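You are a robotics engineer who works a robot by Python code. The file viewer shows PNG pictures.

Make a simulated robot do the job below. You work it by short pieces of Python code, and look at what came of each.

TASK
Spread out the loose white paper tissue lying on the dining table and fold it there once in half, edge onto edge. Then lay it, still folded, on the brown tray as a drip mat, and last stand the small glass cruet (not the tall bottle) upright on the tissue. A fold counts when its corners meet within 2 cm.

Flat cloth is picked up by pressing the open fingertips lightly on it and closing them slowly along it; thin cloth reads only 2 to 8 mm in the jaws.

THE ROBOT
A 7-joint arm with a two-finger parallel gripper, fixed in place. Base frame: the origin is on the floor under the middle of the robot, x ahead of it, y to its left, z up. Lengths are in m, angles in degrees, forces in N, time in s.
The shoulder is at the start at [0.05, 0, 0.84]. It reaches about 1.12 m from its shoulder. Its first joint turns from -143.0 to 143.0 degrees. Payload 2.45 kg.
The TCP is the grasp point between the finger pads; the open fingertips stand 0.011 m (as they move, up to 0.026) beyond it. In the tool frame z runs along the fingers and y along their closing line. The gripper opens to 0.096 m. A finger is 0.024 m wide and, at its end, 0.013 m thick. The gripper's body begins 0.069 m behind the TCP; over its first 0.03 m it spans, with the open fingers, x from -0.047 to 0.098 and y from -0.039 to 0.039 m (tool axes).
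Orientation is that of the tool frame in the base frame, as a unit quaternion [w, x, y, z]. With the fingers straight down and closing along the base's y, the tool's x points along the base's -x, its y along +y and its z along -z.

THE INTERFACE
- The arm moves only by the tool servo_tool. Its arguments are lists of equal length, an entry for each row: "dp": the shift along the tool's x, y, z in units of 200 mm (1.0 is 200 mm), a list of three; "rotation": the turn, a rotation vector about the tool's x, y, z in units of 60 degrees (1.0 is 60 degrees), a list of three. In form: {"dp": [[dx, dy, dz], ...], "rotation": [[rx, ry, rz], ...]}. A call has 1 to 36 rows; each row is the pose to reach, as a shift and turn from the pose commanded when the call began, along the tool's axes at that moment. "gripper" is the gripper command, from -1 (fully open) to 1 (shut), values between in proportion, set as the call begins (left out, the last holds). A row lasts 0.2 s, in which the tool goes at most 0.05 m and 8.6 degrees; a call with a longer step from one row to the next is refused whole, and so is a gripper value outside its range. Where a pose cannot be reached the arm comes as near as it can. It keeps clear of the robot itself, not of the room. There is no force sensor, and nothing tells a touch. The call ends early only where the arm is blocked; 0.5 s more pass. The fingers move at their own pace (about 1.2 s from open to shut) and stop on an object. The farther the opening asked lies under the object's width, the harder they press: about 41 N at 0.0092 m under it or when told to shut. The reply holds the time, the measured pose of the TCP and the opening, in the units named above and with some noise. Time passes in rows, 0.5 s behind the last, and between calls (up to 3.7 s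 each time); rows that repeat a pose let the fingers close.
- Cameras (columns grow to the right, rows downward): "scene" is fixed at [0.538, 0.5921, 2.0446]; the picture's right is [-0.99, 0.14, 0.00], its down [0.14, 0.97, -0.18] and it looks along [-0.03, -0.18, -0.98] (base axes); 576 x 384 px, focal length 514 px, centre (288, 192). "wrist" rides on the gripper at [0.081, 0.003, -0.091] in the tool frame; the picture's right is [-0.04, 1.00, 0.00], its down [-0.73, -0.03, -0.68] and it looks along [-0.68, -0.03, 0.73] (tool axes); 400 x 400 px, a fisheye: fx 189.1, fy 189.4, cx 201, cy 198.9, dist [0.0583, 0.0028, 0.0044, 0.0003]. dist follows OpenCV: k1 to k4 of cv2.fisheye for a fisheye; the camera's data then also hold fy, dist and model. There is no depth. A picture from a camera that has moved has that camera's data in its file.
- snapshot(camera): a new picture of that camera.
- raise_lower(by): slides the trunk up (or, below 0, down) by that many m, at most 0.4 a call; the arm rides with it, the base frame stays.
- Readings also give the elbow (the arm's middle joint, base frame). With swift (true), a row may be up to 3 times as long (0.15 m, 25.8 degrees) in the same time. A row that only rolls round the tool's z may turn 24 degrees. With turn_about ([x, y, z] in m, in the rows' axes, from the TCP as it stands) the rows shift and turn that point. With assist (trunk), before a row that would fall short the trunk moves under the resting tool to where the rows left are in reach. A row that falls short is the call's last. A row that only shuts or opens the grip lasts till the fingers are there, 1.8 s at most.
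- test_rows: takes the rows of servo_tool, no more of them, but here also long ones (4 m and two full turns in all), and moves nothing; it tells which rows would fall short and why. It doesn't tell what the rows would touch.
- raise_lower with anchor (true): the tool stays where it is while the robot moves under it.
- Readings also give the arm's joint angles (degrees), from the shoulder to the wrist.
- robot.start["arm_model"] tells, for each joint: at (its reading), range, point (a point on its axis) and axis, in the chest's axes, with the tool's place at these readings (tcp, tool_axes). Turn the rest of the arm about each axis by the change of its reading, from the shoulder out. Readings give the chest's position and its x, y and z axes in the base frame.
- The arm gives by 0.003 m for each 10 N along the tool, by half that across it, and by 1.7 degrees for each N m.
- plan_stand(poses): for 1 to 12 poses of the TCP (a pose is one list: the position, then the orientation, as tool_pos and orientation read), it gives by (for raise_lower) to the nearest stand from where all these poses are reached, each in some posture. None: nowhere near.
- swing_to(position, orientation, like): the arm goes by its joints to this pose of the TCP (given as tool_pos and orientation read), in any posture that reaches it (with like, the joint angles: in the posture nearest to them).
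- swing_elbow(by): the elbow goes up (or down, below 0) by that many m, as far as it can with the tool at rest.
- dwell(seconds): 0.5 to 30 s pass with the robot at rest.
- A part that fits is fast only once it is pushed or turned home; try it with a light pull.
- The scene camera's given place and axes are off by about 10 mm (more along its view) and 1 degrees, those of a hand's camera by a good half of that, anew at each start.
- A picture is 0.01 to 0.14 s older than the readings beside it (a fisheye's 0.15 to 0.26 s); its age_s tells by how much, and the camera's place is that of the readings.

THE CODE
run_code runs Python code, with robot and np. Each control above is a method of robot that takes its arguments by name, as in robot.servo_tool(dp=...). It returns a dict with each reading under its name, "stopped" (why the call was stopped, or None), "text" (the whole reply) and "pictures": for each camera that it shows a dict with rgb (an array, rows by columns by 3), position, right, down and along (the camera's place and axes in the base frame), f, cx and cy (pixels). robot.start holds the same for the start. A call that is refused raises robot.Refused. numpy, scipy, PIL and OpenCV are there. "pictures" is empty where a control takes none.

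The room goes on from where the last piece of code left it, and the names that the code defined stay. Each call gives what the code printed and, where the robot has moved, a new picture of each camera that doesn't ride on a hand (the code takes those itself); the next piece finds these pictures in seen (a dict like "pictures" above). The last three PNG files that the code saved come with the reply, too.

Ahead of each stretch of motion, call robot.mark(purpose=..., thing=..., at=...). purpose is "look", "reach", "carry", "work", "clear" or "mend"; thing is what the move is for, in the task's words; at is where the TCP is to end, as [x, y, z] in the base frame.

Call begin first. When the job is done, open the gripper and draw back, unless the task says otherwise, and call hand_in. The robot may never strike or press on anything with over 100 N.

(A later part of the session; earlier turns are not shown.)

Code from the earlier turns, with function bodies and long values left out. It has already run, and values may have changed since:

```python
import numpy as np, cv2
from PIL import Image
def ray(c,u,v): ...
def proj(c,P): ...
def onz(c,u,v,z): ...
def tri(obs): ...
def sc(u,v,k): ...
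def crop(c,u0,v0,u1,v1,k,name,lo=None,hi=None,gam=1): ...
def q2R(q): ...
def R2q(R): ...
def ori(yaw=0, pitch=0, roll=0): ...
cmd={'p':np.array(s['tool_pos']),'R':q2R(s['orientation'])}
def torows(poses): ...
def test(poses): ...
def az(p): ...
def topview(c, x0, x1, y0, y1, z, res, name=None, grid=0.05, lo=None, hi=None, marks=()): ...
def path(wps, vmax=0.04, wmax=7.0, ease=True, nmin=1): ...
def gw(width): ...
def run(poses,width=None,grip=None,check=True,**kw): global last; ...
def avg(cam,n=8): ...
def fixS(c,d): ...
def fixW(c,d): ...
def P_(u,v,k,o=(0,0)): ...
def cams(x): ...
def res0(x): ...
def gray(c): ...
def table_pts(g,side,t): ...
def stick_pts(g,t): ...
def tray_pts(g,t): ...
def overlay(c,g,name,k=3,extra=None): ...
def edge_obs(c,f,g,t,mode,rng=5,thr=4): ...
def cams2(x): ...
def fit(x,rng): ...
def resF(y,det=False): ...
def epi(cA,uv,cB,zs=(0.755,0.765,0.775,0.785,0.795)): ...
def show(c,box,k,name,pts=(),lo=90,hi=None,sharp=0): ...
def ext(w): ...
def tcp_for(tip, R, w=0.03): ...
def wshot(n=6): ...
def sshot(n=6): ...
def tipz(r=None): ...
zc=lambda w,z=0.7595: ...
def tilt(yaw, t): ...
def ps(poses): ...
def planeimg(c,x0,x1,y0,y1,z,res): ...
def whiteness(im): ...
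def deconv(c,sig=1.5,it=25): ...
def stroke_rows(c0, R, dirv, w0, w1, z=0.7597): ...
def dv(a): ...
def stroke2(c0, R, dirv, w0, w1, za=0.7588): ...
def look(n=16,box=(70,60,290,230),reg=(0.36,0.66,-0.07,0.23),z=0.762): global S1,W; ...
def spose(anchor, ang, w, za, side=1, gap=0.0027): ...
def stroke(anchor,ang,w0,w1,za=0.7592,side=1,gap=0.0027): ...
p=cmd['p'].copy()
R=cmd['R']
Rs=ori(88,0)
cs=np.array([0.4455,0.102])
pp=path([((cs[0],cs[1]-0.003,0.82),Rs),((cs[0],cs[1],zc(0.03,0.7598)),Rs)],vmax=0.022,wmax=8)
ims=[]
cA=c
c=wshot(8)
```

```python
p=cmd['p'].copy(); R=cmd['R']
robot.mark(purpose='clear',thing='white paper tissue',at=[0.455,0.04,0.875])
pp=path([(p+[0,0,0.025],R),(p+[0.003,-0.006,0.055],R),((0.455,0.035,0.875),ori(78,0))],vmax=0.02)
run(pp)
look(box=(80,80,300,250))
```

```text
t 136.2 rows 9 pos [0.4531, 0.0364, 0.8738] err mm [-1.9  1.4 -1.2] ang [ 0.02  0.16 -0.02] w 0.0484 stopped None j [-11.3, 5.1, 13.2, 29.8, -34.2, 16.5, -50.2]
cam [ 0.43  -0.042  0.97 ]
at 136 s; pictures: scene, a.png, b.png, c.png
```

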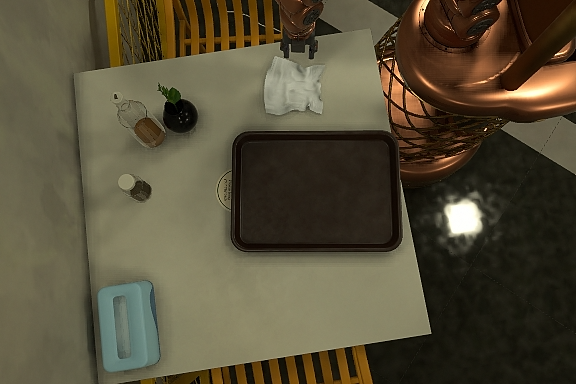

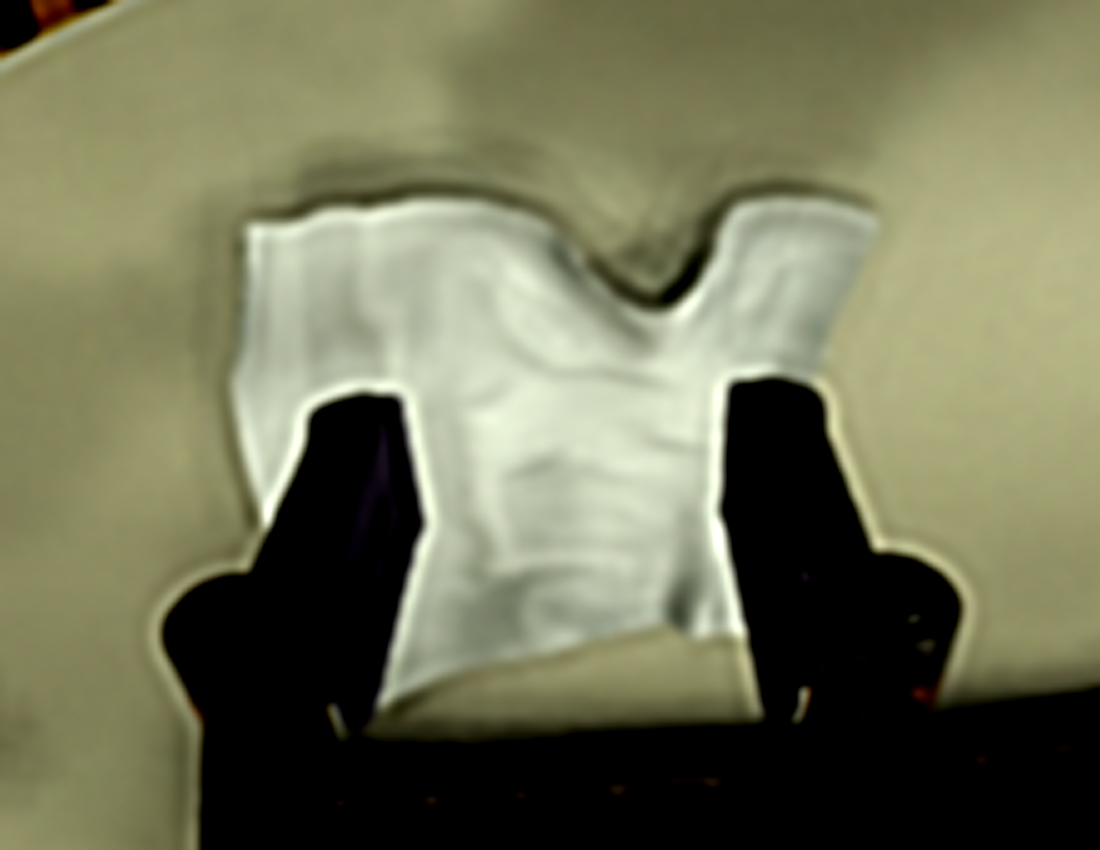

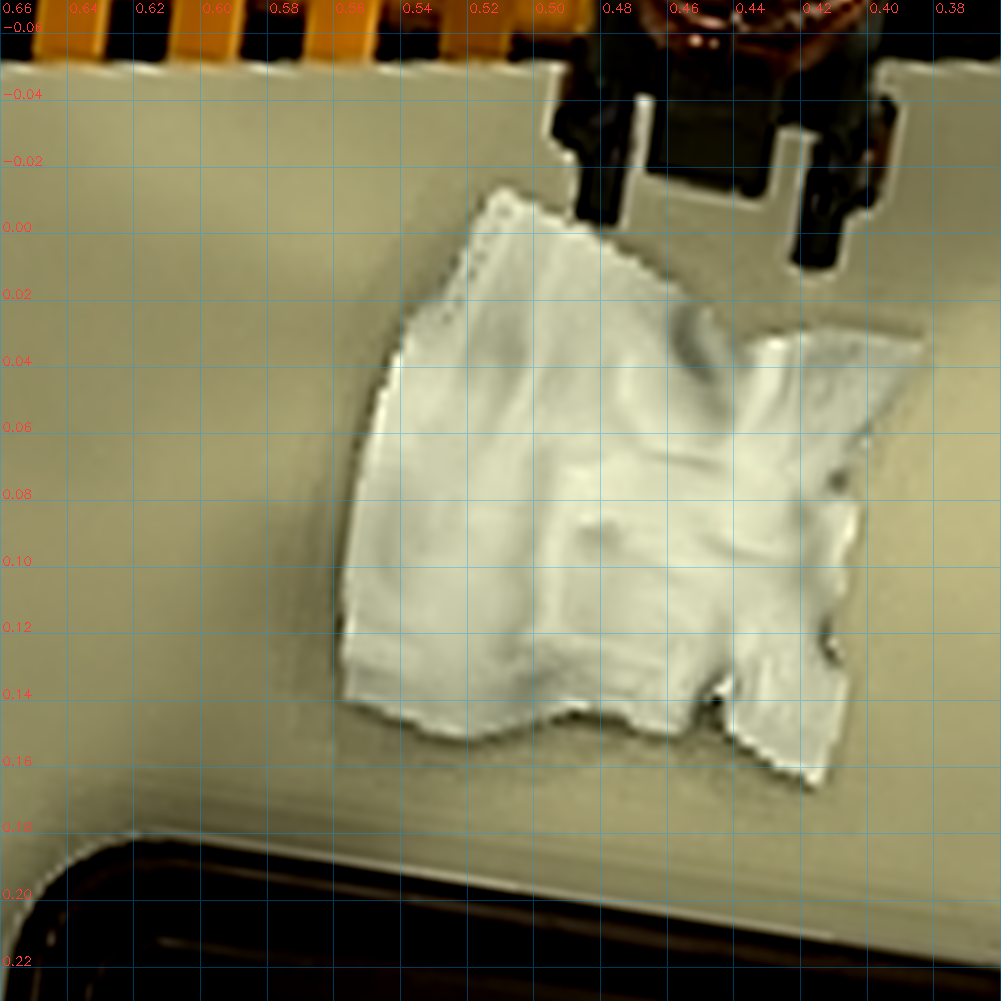

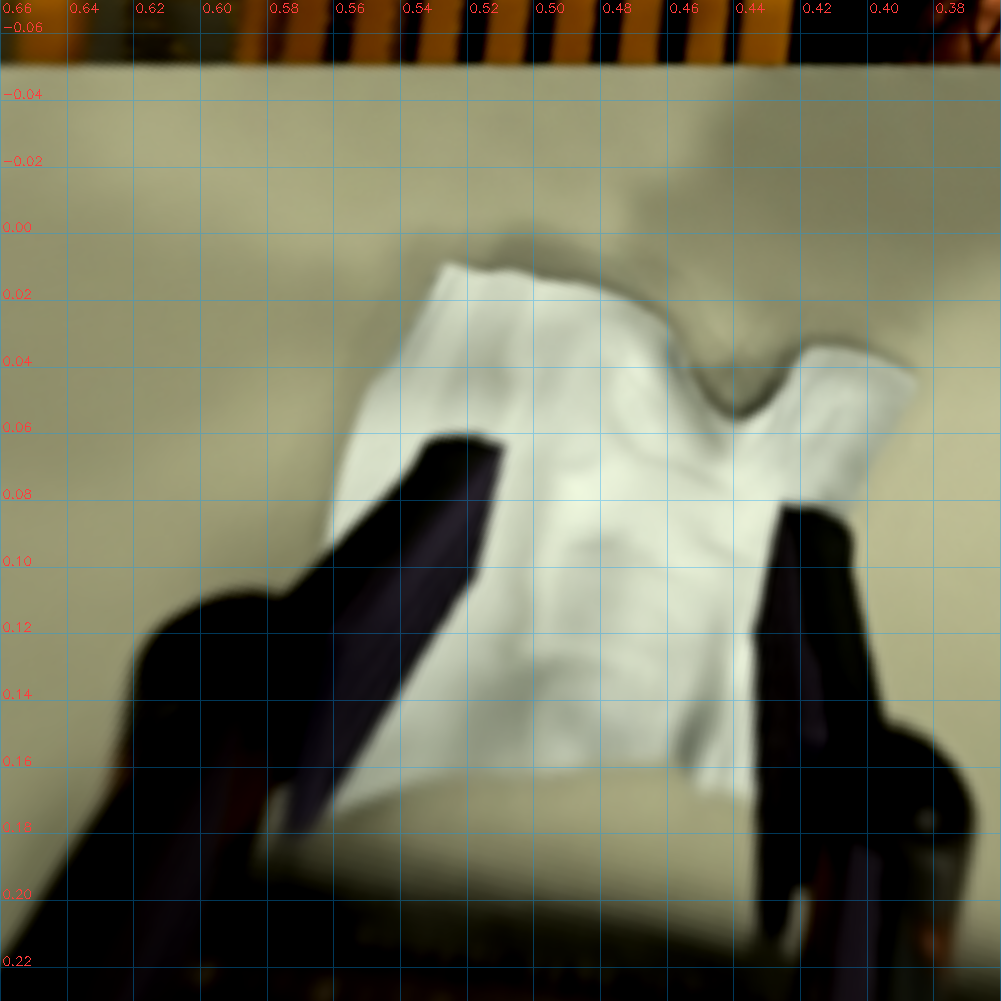

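```python
Rs=ori(75,0); cs=np.array([0.446,0.035])
robot.mark(purpose='work',thing='white paper tissue',at=[cs[0],cs[1],zc(0.06)])
pp=path([((cs[0],cs[1]+0.004,0.83),Rs),((cs[0],cs[1],zc(0.06,0.7598)),Rs)],vmax=0.018,wmax=8)
run(pp,width=0.06)
ims=[]; c=wshot(8); ims.append(show(c,(30,80,370,280),3,None,lo=40,hi=200)); print(tipz()[:,2]); cA=c
run([((cs[0],cs[1],zc(w_,0.7596)),Rs) for w_ in (0.074,0.085,0.088)],width=0.088); c=wshot(8); print(tipz()[:,2]); ims.append(show(c,(30,80,370,280),3,None,lo=40,hi=200))
Image.fromarray(np.vstack(ims)).save('a.png')
S1=sshot(); topview(S1,0.36,0.66,-0.07,0.23,0.762,0.0003,'b.png',grid=0.02,lo=30,hi=190)
topview(c,0.36,0.66,-0.07,0.23,0.762,0.0003,'c.png',grid=0.02,lo=30,hi=190)
```

```text
t 137.9 rows 7 pos [0.4451, 0.0364, 0.7835] err mm [-0.9  1.4  0.5] ang [ 0.    0.   -0.11] w 0.0605 stopped None j [-7.7, 8.5, 8.6, 32.1, -33.4, 9.7, -44.8]
[0.7604 0.7604 0.7604 0.7604]
t 139.5 rows 3 pos [0.4453, 0.0348, 0.7749] err mm [-0.7 -0.2  0.8] ang [ 0.02  0.16 -0.21] w 0.0893 stopped None j [-7.5, 8.9, 8.3, 32.2, -33.4, 9.2, -44.6]
[0.7608 0.7608 0.7611 0.7611]
at 140 s; pictures: scene, a.png, b.png, c.png
```

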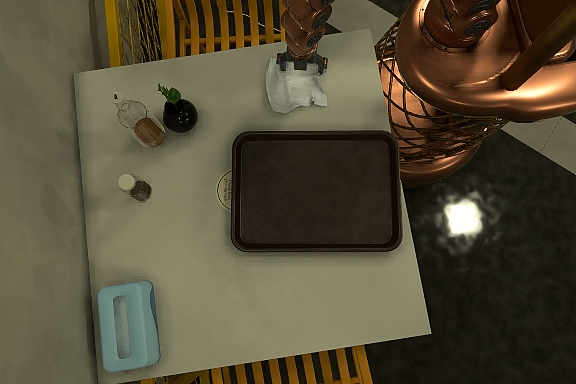

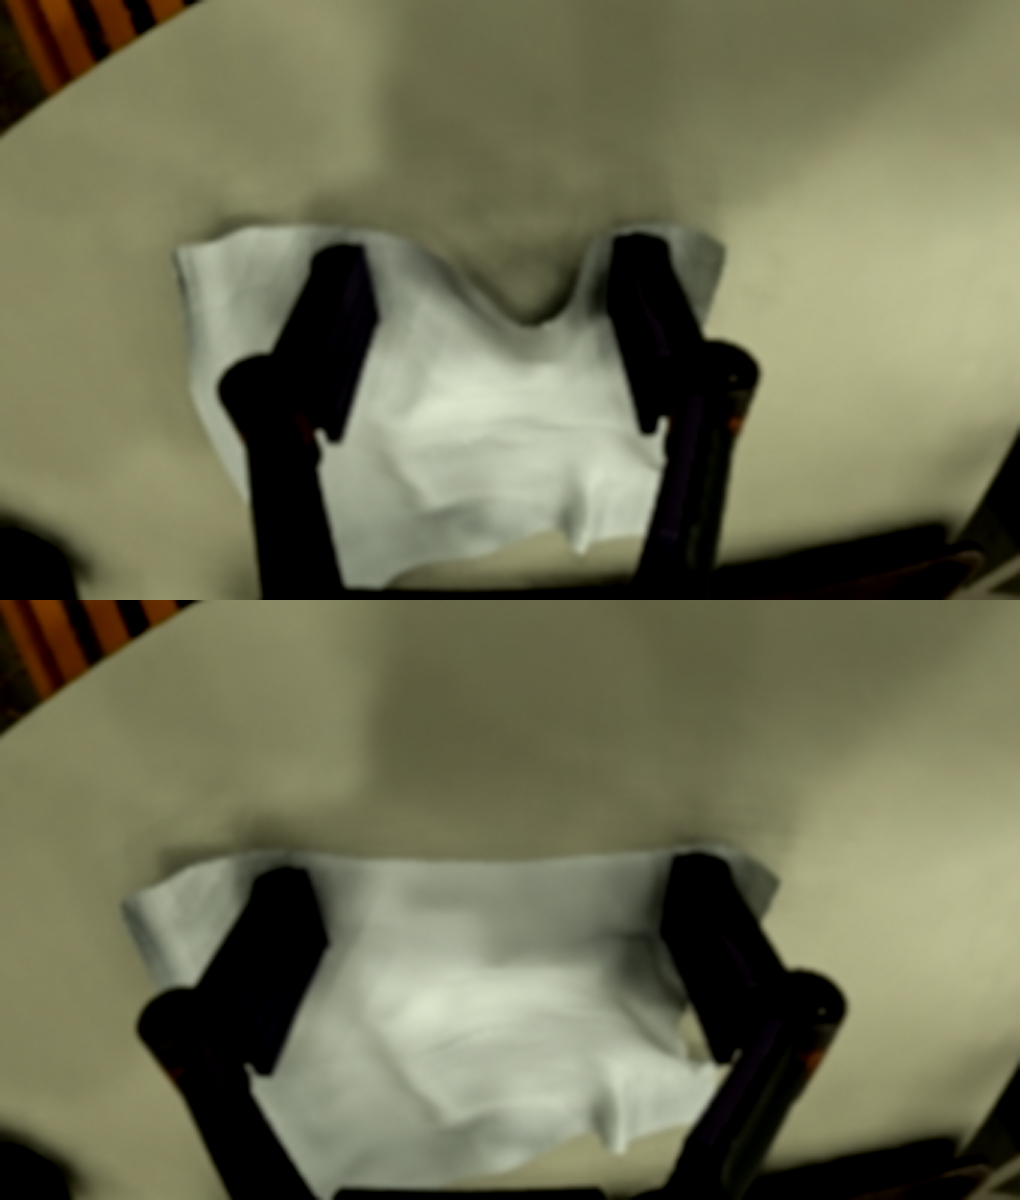

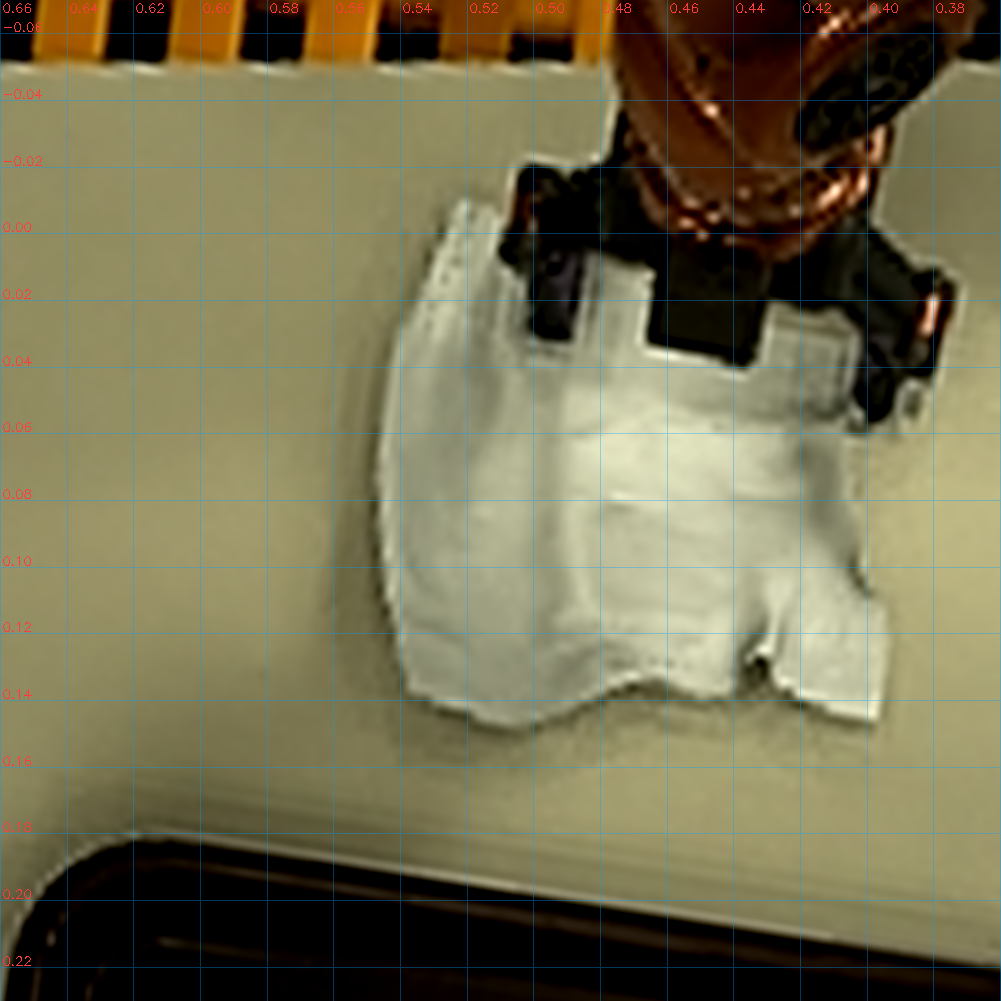

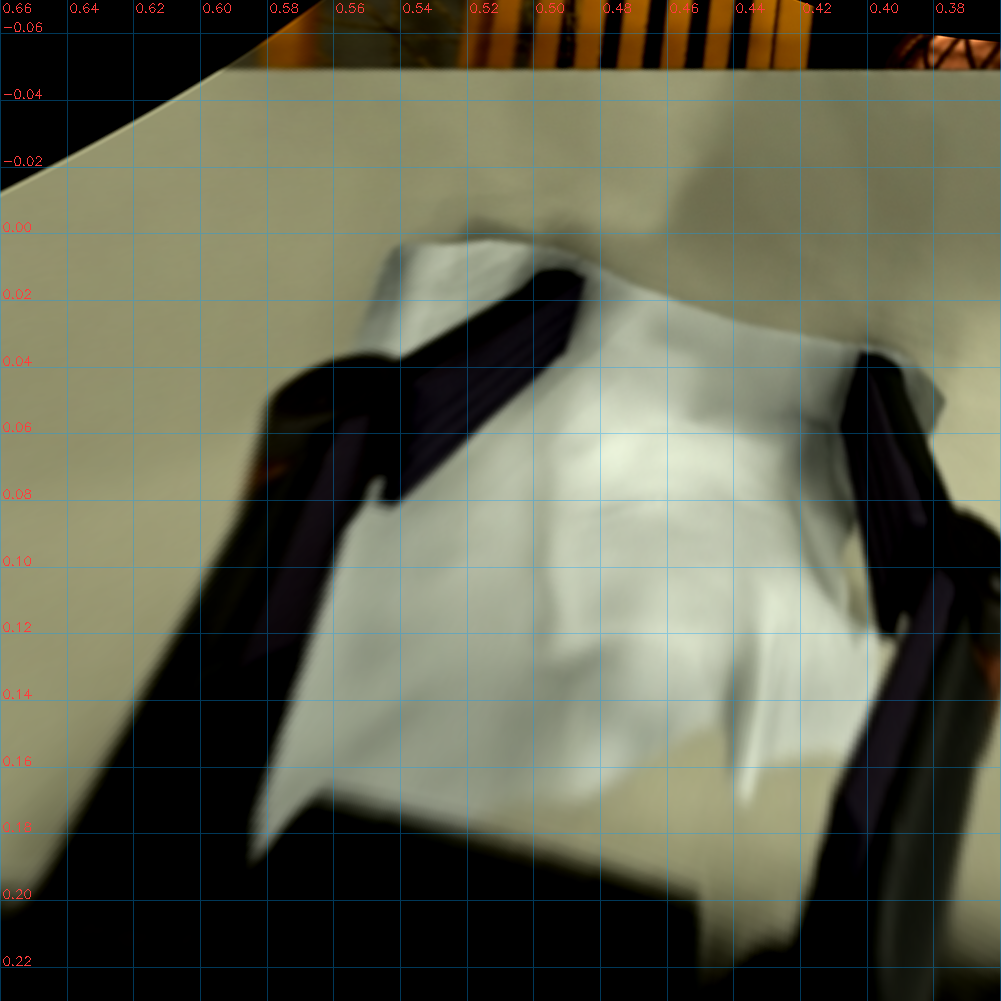

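```python
p=cmd['p'].copy()
robot.mark(purpose='work',thing='white paper tissue',at=[0.482,0.034,float(p[2])])
run(path([((0.482,0.034,p[2]+0.0005),ori(78,0))],vmax=0.012,wmax=4))
p=cmd['p'].copy(); R=cmd['R']
robot.mark(purpose='clear',thing='white paper tissue',at=[0.49,0.025,0.88])
pp=path([(p+[0,0,0.025],R),(p+[0.002,0,0.06],R),((0.49,0.028,0.885),ori(72,0))],vmax=0.02)
run(pp)
look(box=(80,80,300,250))
```

```text
t 141.1 rows 4 pos [0.4807, 0.034, 0.7744] err mm [-1.3  0.  -0.2] ang [ 0.36  0.29 -0.02] w 0.0887 stopped None j [-9.3, 10.1, 11.1, 29.9, -35.4, 11.3, -49.6]
t 143.2 rows 7 pos [0.4894, 0.029, 0.8843] err mm [-0.6  1.  -0.7] ang [-0.29  0.21  0.02] w 0.088 stopped None j [-12.7, 6.3, 13.5, 27.3, -32.0, 18.1, -48.6]
cam [ 0.457 -0.045  0.98 ]
at 143 s; pictures: scene, a.png, b.png, c.png
```

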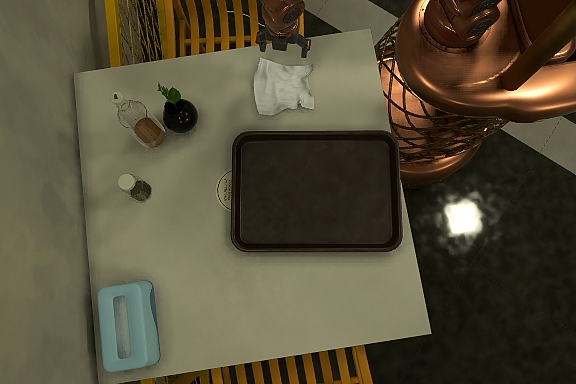

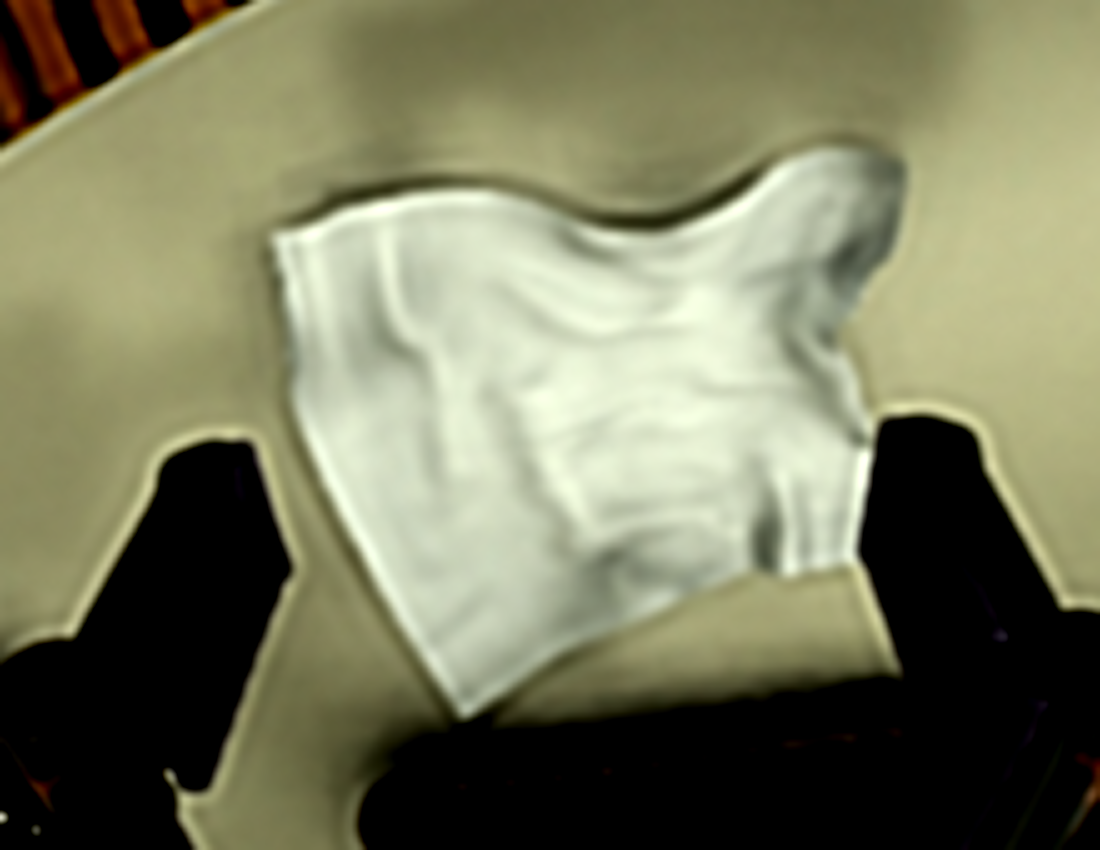

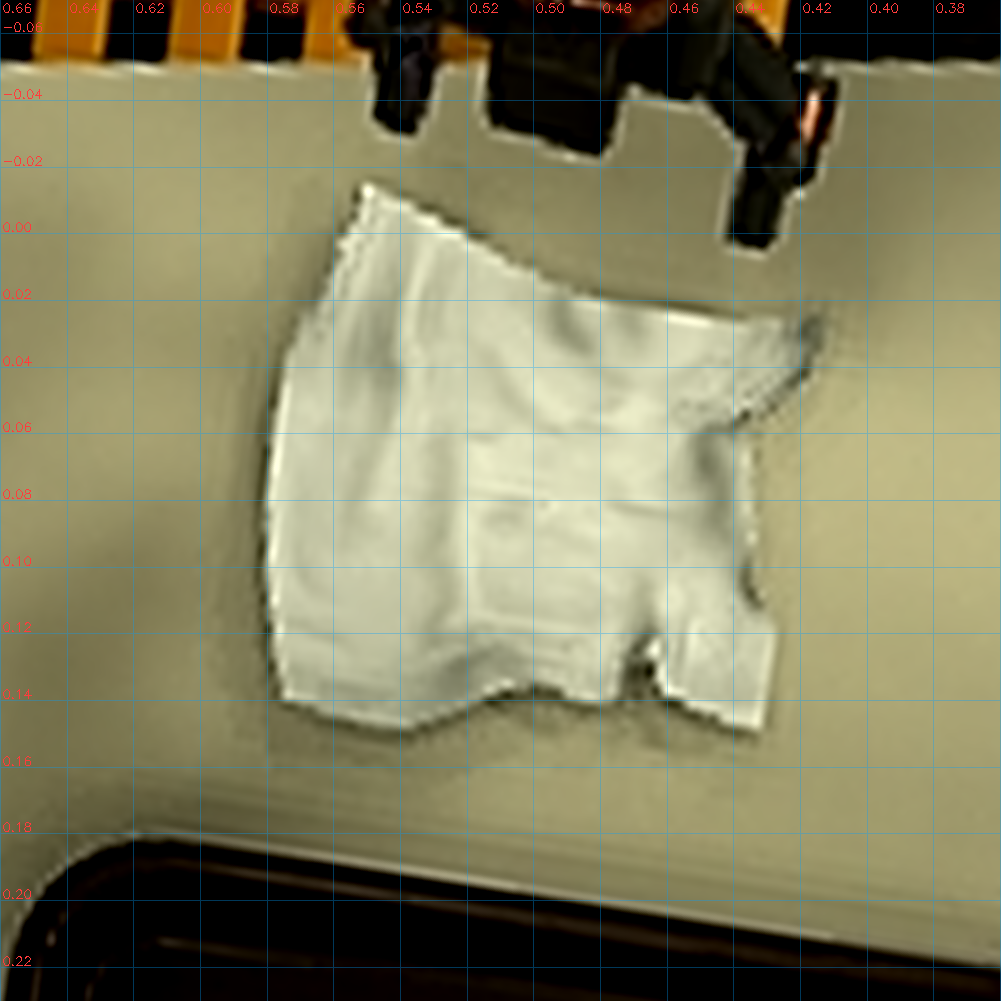

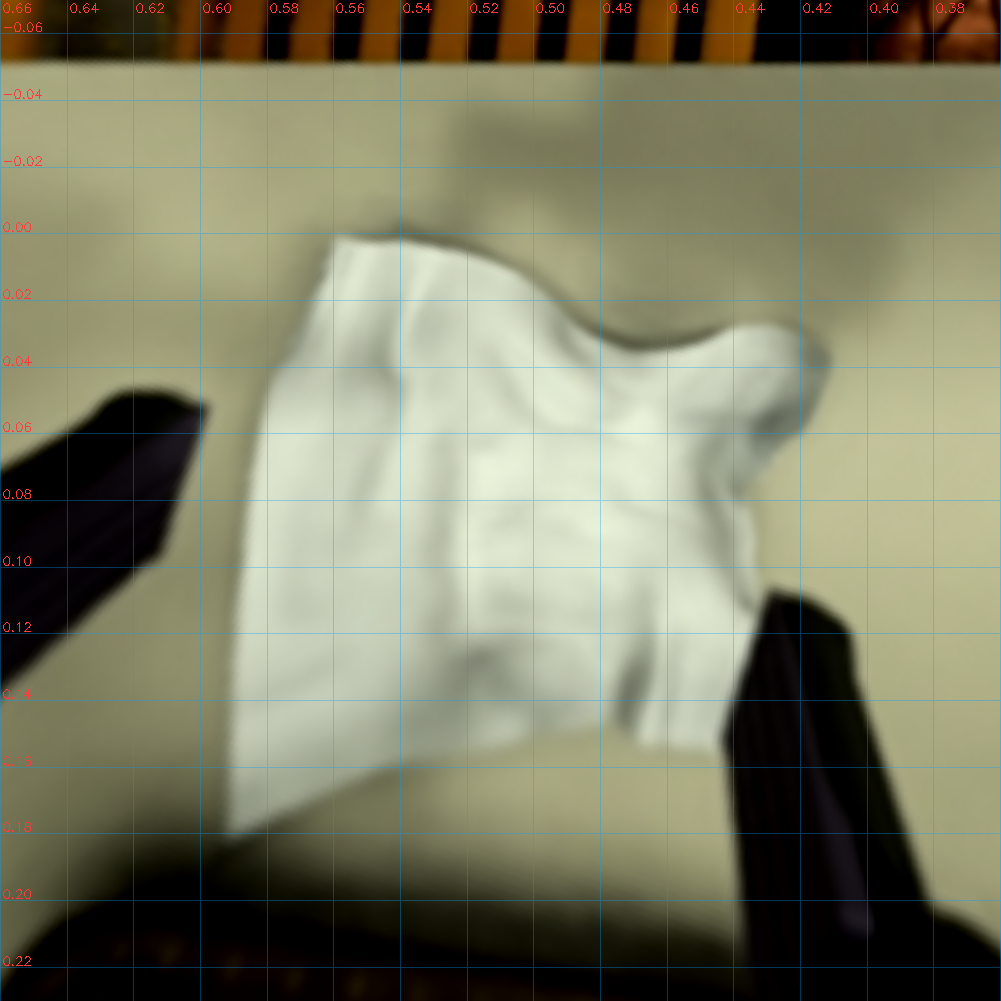

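```python
Rs=ori(-7,0); cs=np.array([0.488,0.083])
robot.mark(purpose='work',thing='white paper tissue',at=[cs[0],cs[1],zc(0.056)])
pp=path([((cs[0],cs[1]-0.003,0.83),Rs),((cs[0],cs[1],zc(0.056,0.7599)),Rs)],vmax=0.022,wmax=8)
run(pp,width=0.056)
ims=[]; c=wshot(8); ims.append(show(c,(30,20,370,250),2.8,None,lo=40,hi=200)); print(tipz()[:,2]); cA=c
run([((cs[0],cs[1],zc(w_,0.7597)),Rs) for w_ in (0.069,0.074)],width=0.074); c=wshot(8); print(tipz()[:,2]); ims.append(show(c,(30,20,370,250),2.8,None,lo=40,hi=200))
Image.fromarray(np.vstack(ims)).save('a.png')
topview(cA,0.36,0.66,-0.07,0.23,0.762,0.0003,'b.png',grid=0.02,lo=30,hi=190)
topview(c,0.36,0.66,-0.07,0.23,0.762,0.0003,'c.png',grid=0.02,lo=30,hi=190)
```

```text
t 146.4 rows 15 pos [0.488, 0.084, 0.7845] err mm [0. 1. 1.] ang [0. 0. 0.] w 0.0565 stopped None j [-10.5, 10.4, -0.7, 29.1, 2.1, 10.8, 16.3]
[0.7609 0.7609 0.7609 0.7609]
t 147.9 rows 2 pos [0.4873, 0.0847, 0.781] err mm [-0.7  1.7  1.7] ang [ 0.    0.   -0.11] w 0.0713 stopped None j [-10.5, 10.5, -0.6, 29.1, 2.2, 10.6, 16.4]
[0.7607 0.7607 0.7607 0.7607]
at 148 s; pictures: scene, a.png, b.png, c.png
```

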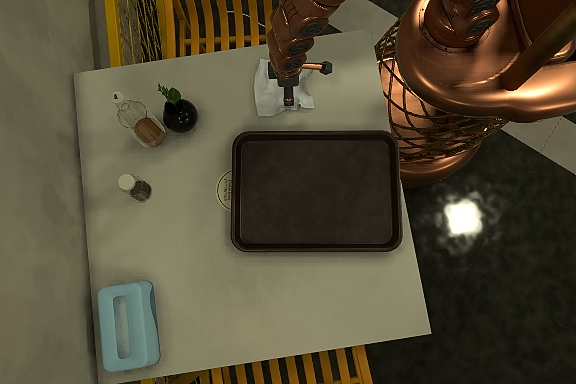

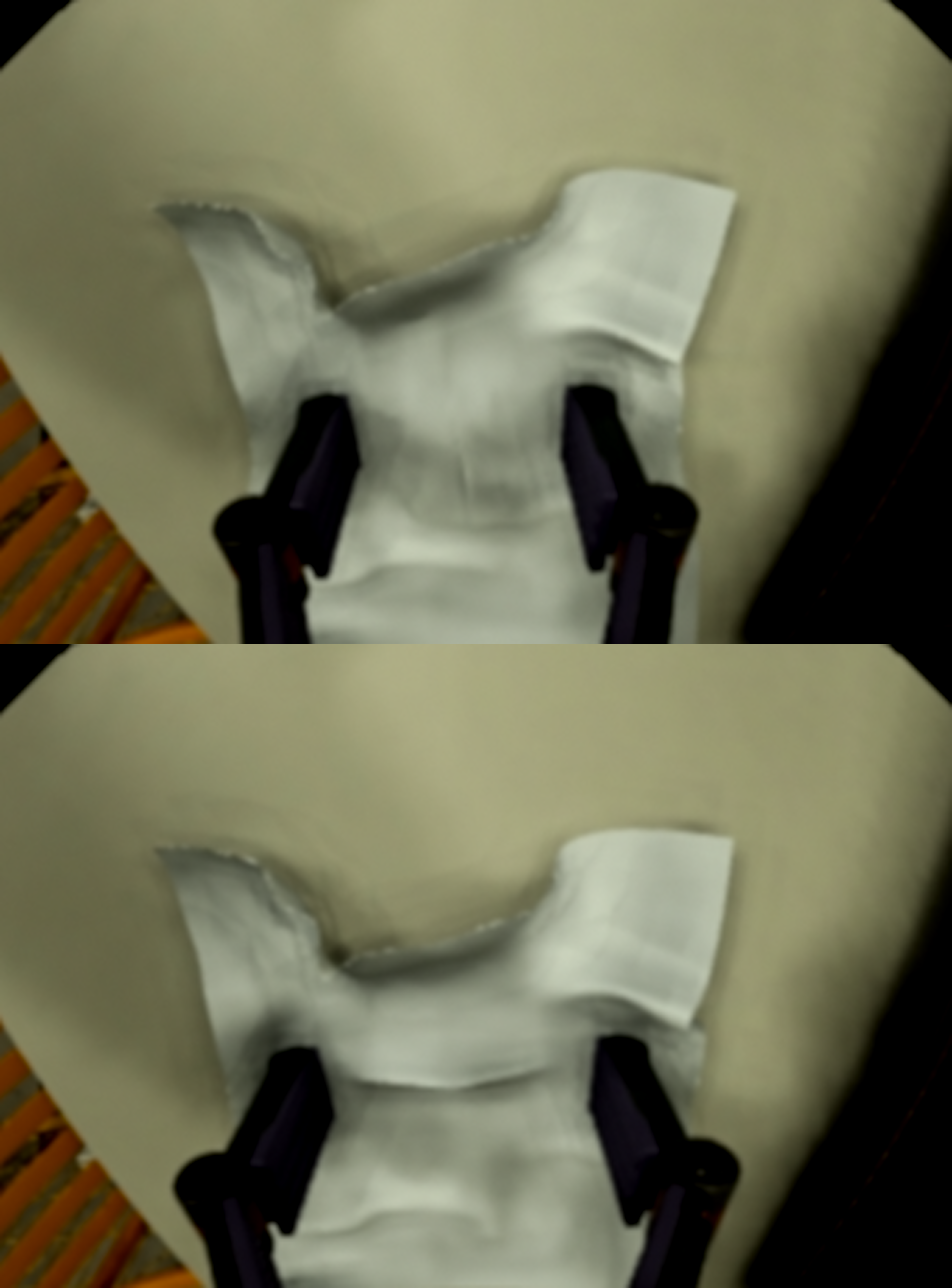

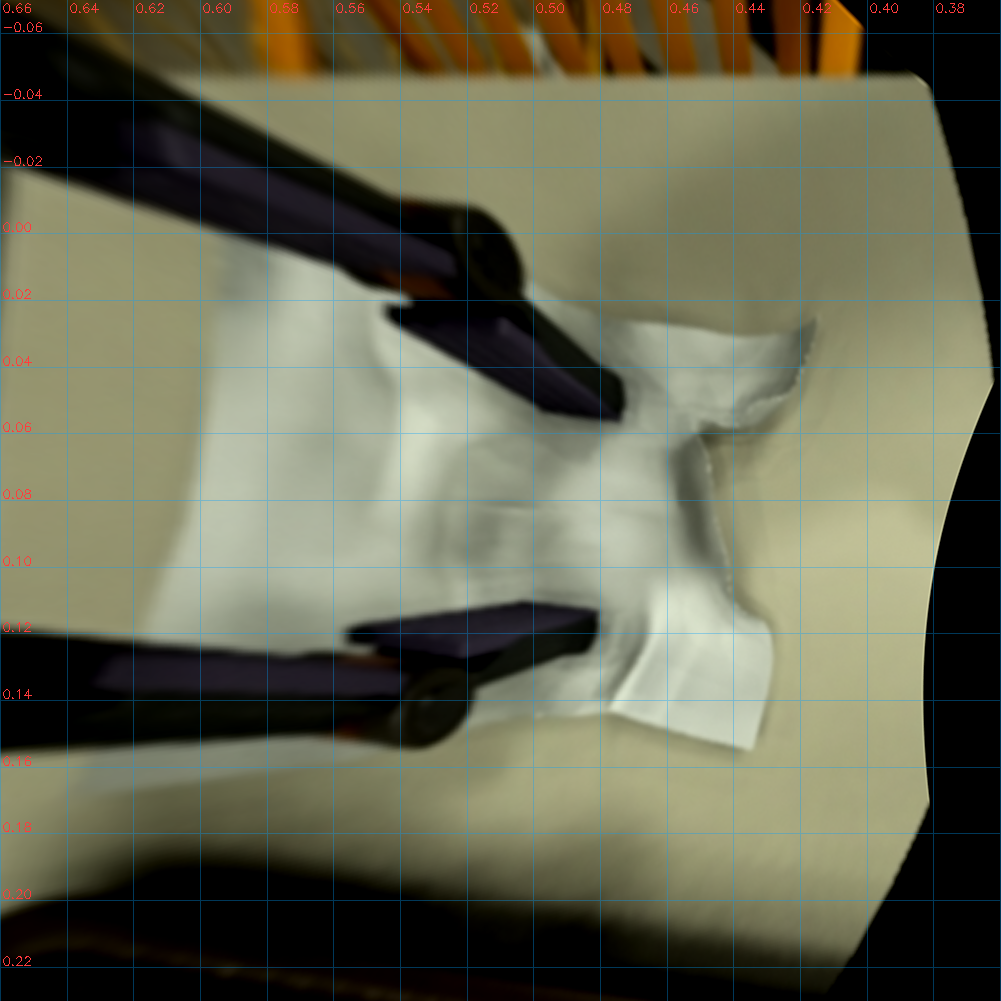

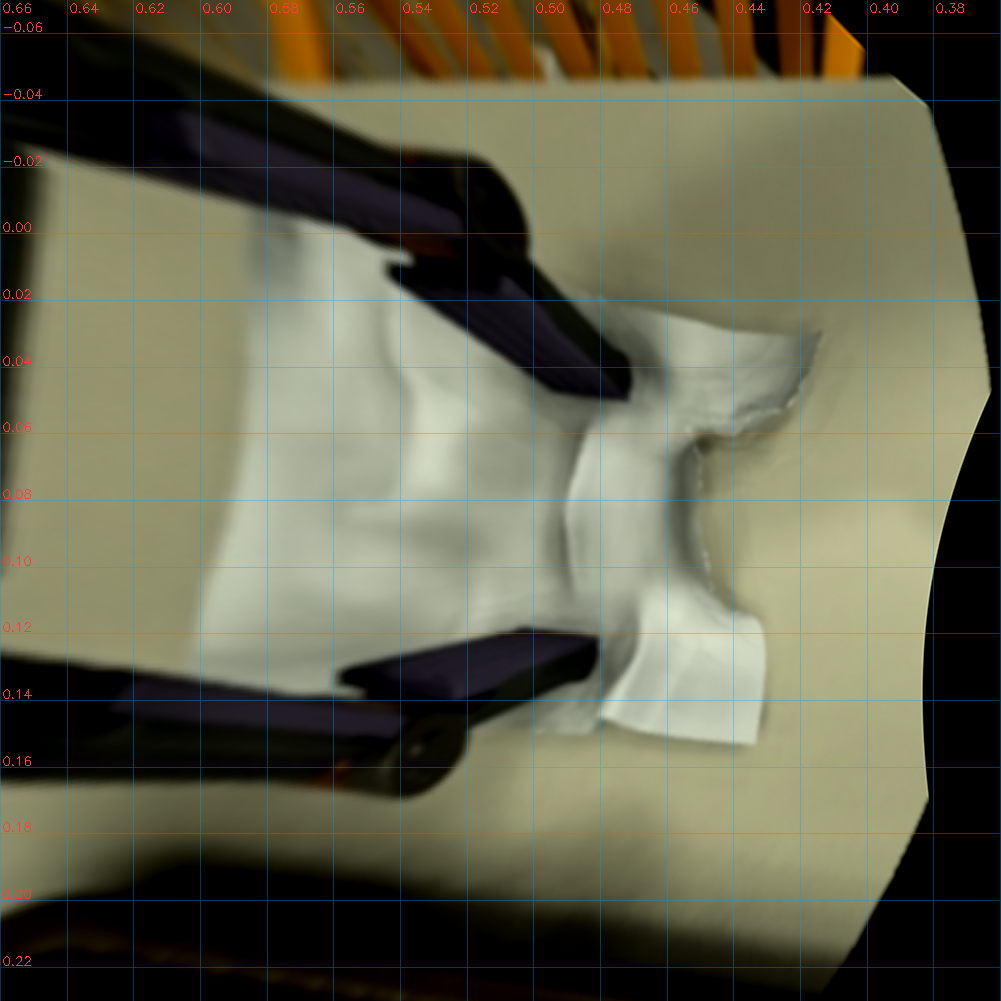

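```python
p=cmd['p'].copy(); R=cmd['R']
robot.mark(purpose='clear',thing='white paper tissue',at=[0.48,0.03,0.89])
pp=path([(p+[0,0,0.025],R),(p+[-0.002,-0.004,0.06],R),((0.482,0.03,0.89),ori(0,0))],vmax=0.02)
run(pp)
look(box=(130,50,350,220))
```

```text
t 150.3 rows 9 pos [0.4812, 0.0299, 0.8885] err mm [-0.8 -0.1 -1.5] ang [ 0.23 -0.11  0.11] w 0.0735 stopped None j [-4.9, 6.2, 1.8, 28.1, -4.2, 16.3, 6.5]
cam [0.4   0.038 0.985]
at 150 s; pictures: scene, a.png, b.png, c.png
```

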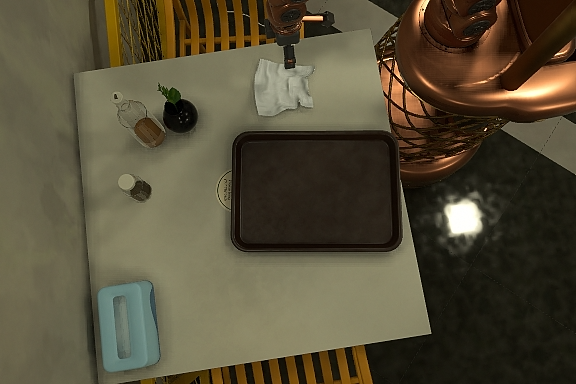

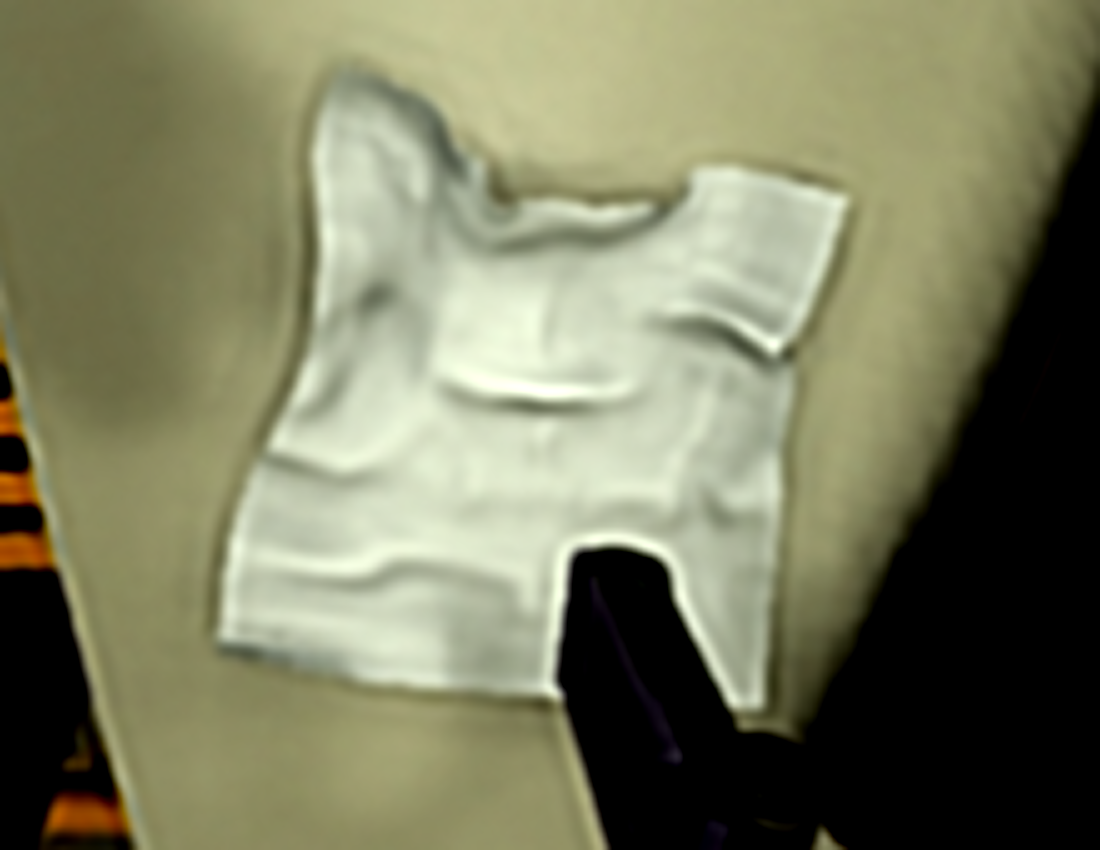

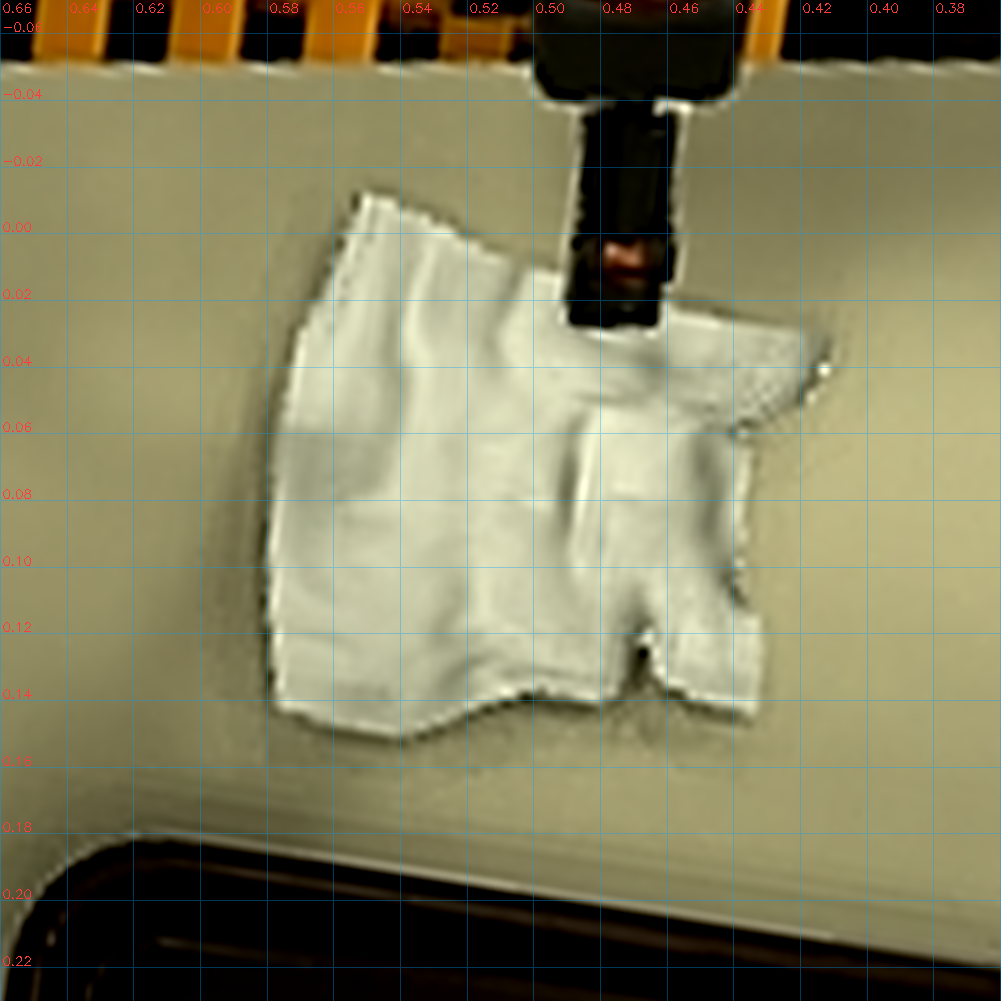

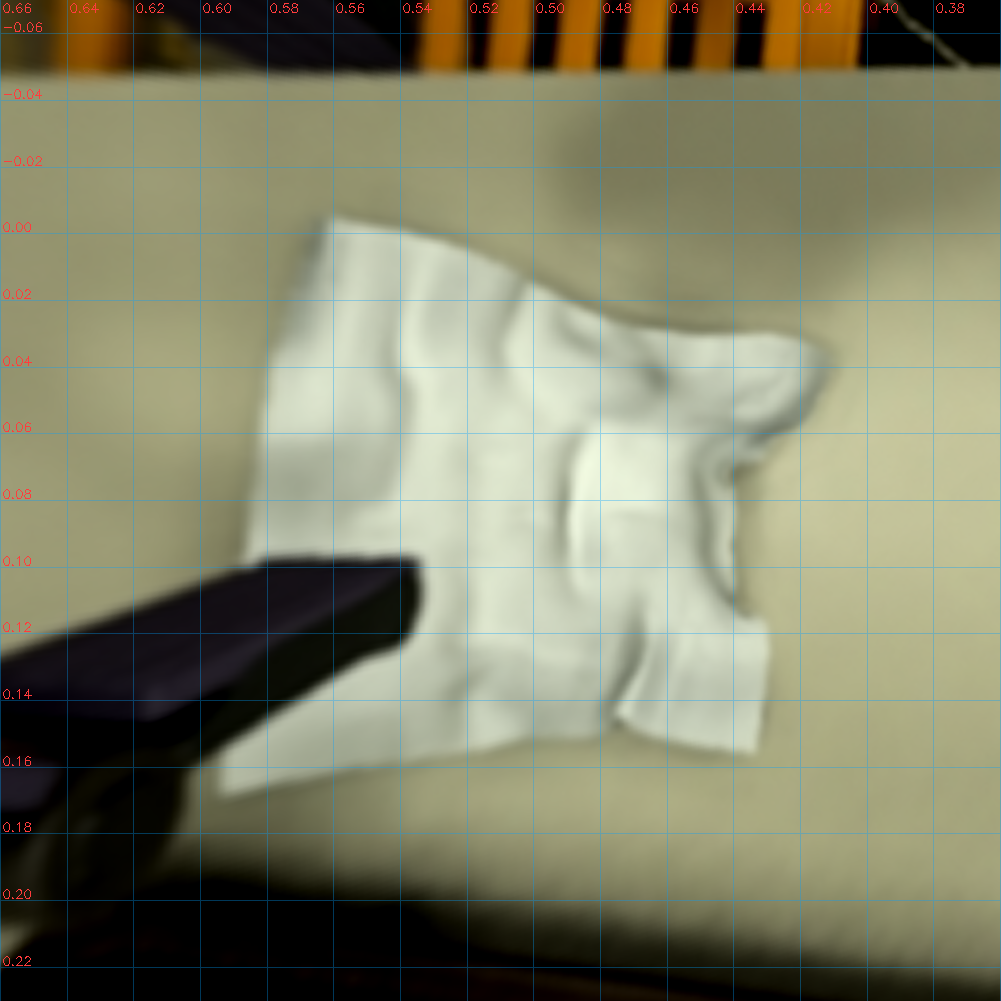

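```python
an=(0.527,0.094); ang=49
p0,R_=spose(an,ang,0.015,0.7596)
robot.mark(purpose='work',thing='white paper tissue',at=p0.tolist())
pp=path([(p0+[-0.005,-0.008,0.045],R_),(p0,R_)],vmax=0.025,wmax=8)
st=stroke(an,ang,0.015,0.074,za=0.7594,gap=0.003)
print(test(pp+st)['text'])
run(pp,width=0.015); print(tipz()[:,2])
run(st,width=0.074); c=wshot(6); print(tipz()[:,2])
show(c,(30,20,390,250),2.8,'a.png',lo=40,hi=200)
S1=sshot(); topview(S1,0.36,0.66,-0.07,0.23,0.762,0.0003,'b.png',grid=0.02,lo=30,hi=190)
```

```text
every row is in reach
t 152.4 rows 9 pos [0.5339, 0.1047, 0.7879] err mm [-1.1  1.5  1.5] ang [-0.14 -0.16 -0.01] w 0.0152 stopped None j [-8.1, 11.6, -4.4, 26.8, 16.1, 11.7, 41.4]
[0.7616 0.7615 0.7627 0.7626]
t 153.8 rows 4 pos [0.5558, 0.1276, 0.7801] err mm [ 0.7  1.3 -0.3] ang [-0.19  0.2  -0.22] w 0.0745 stopped None j [-8.2, 13.2, -6.9, 24.5, 17.4, 13.8, 45.5]
[0.7596 0.7596 0.7618 0.7618]
at 154 s; pictures: scene, a.png, b.png
```

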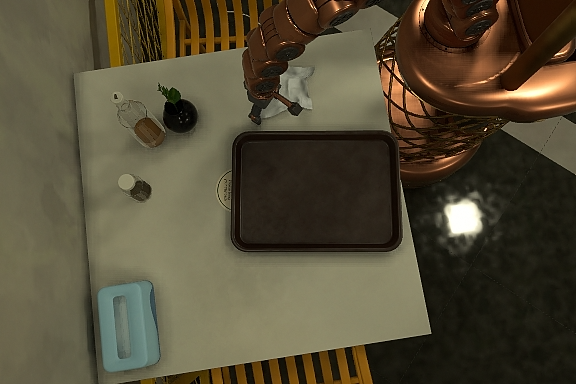

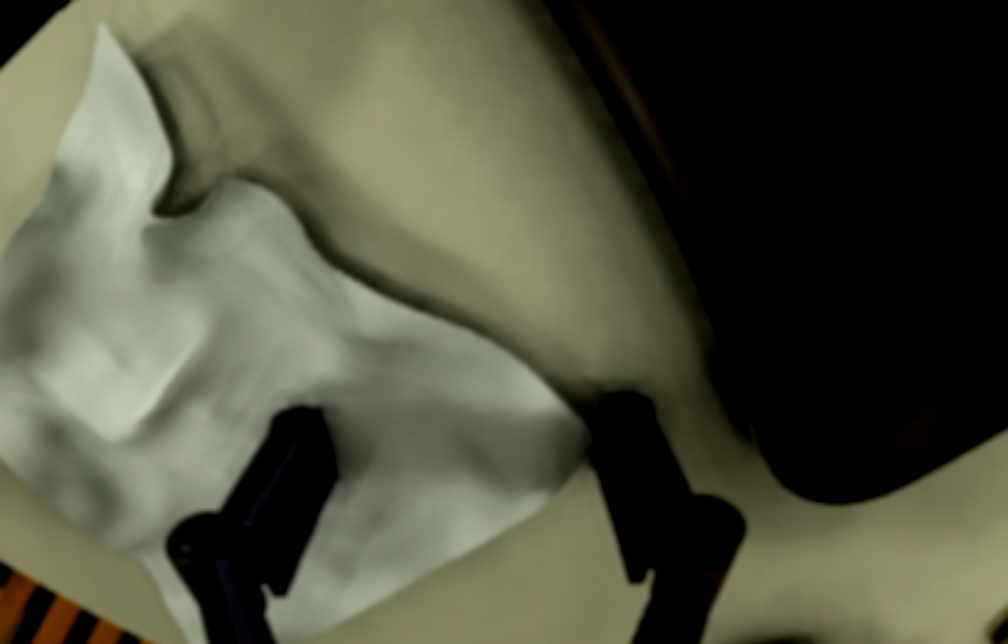

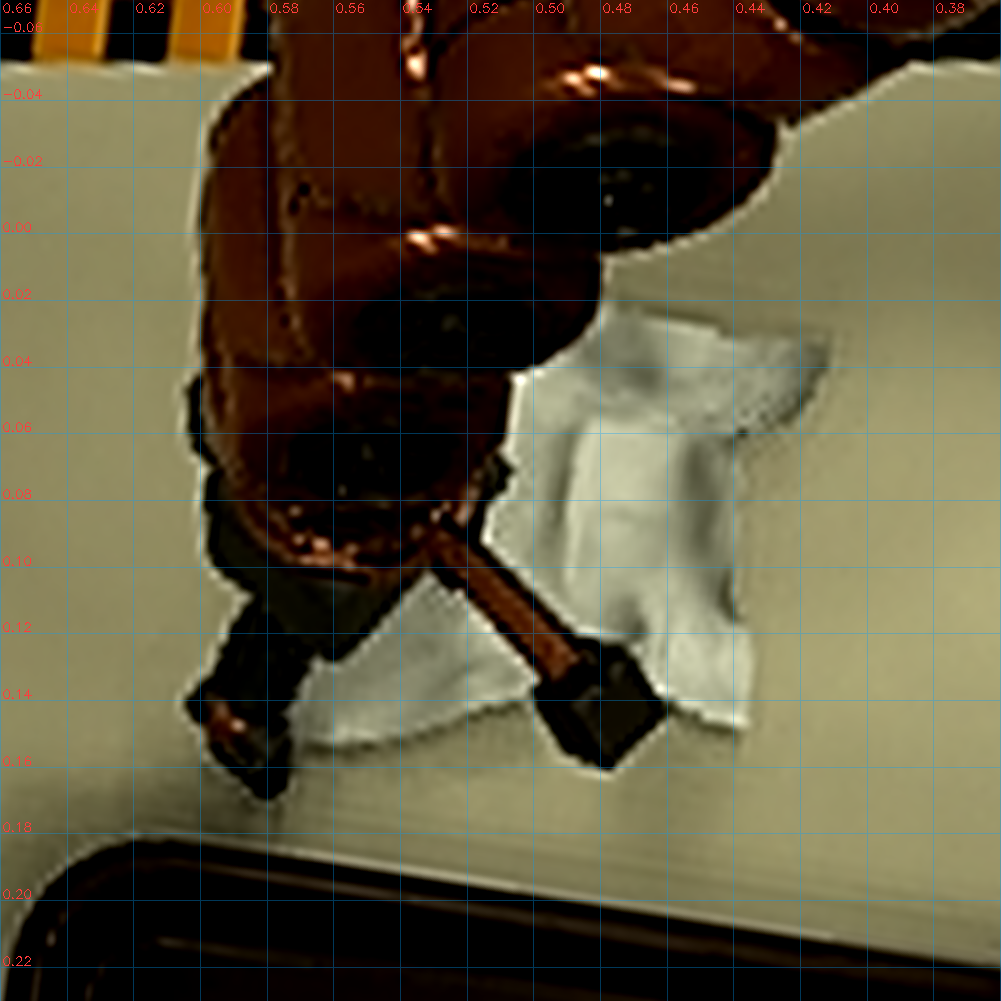

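```python
p=cmd['p'].copy(); R=cmd['R']
robot.mark(purpose='clear',thing='white paper tissue',at=[0.50,0.05,0.90])
pp=path([(p+[0,0,0.025],R),(p+[-0.008,-0.012,0.065],R),((0.50,0.06,0.905),ori(-7,0))],vmax=0.025)
run(pp,width=None)
look(box=(110,50,330,220))
```

```text
t 156.7 rows 10 pos [0.499, 0.0607, 0.9032] err mm [-1.   0.7 -1.8] ang [-0.01 -0.11  0.  ] w 0.0742 stopped None j [-7.8, 6.8, -0.1, 26.4, 0.0, 18.0, 14.8]
cam [0.42  0.079 0.999]
at 157 s; pictures: scene, a.png, b.png, c.png
```

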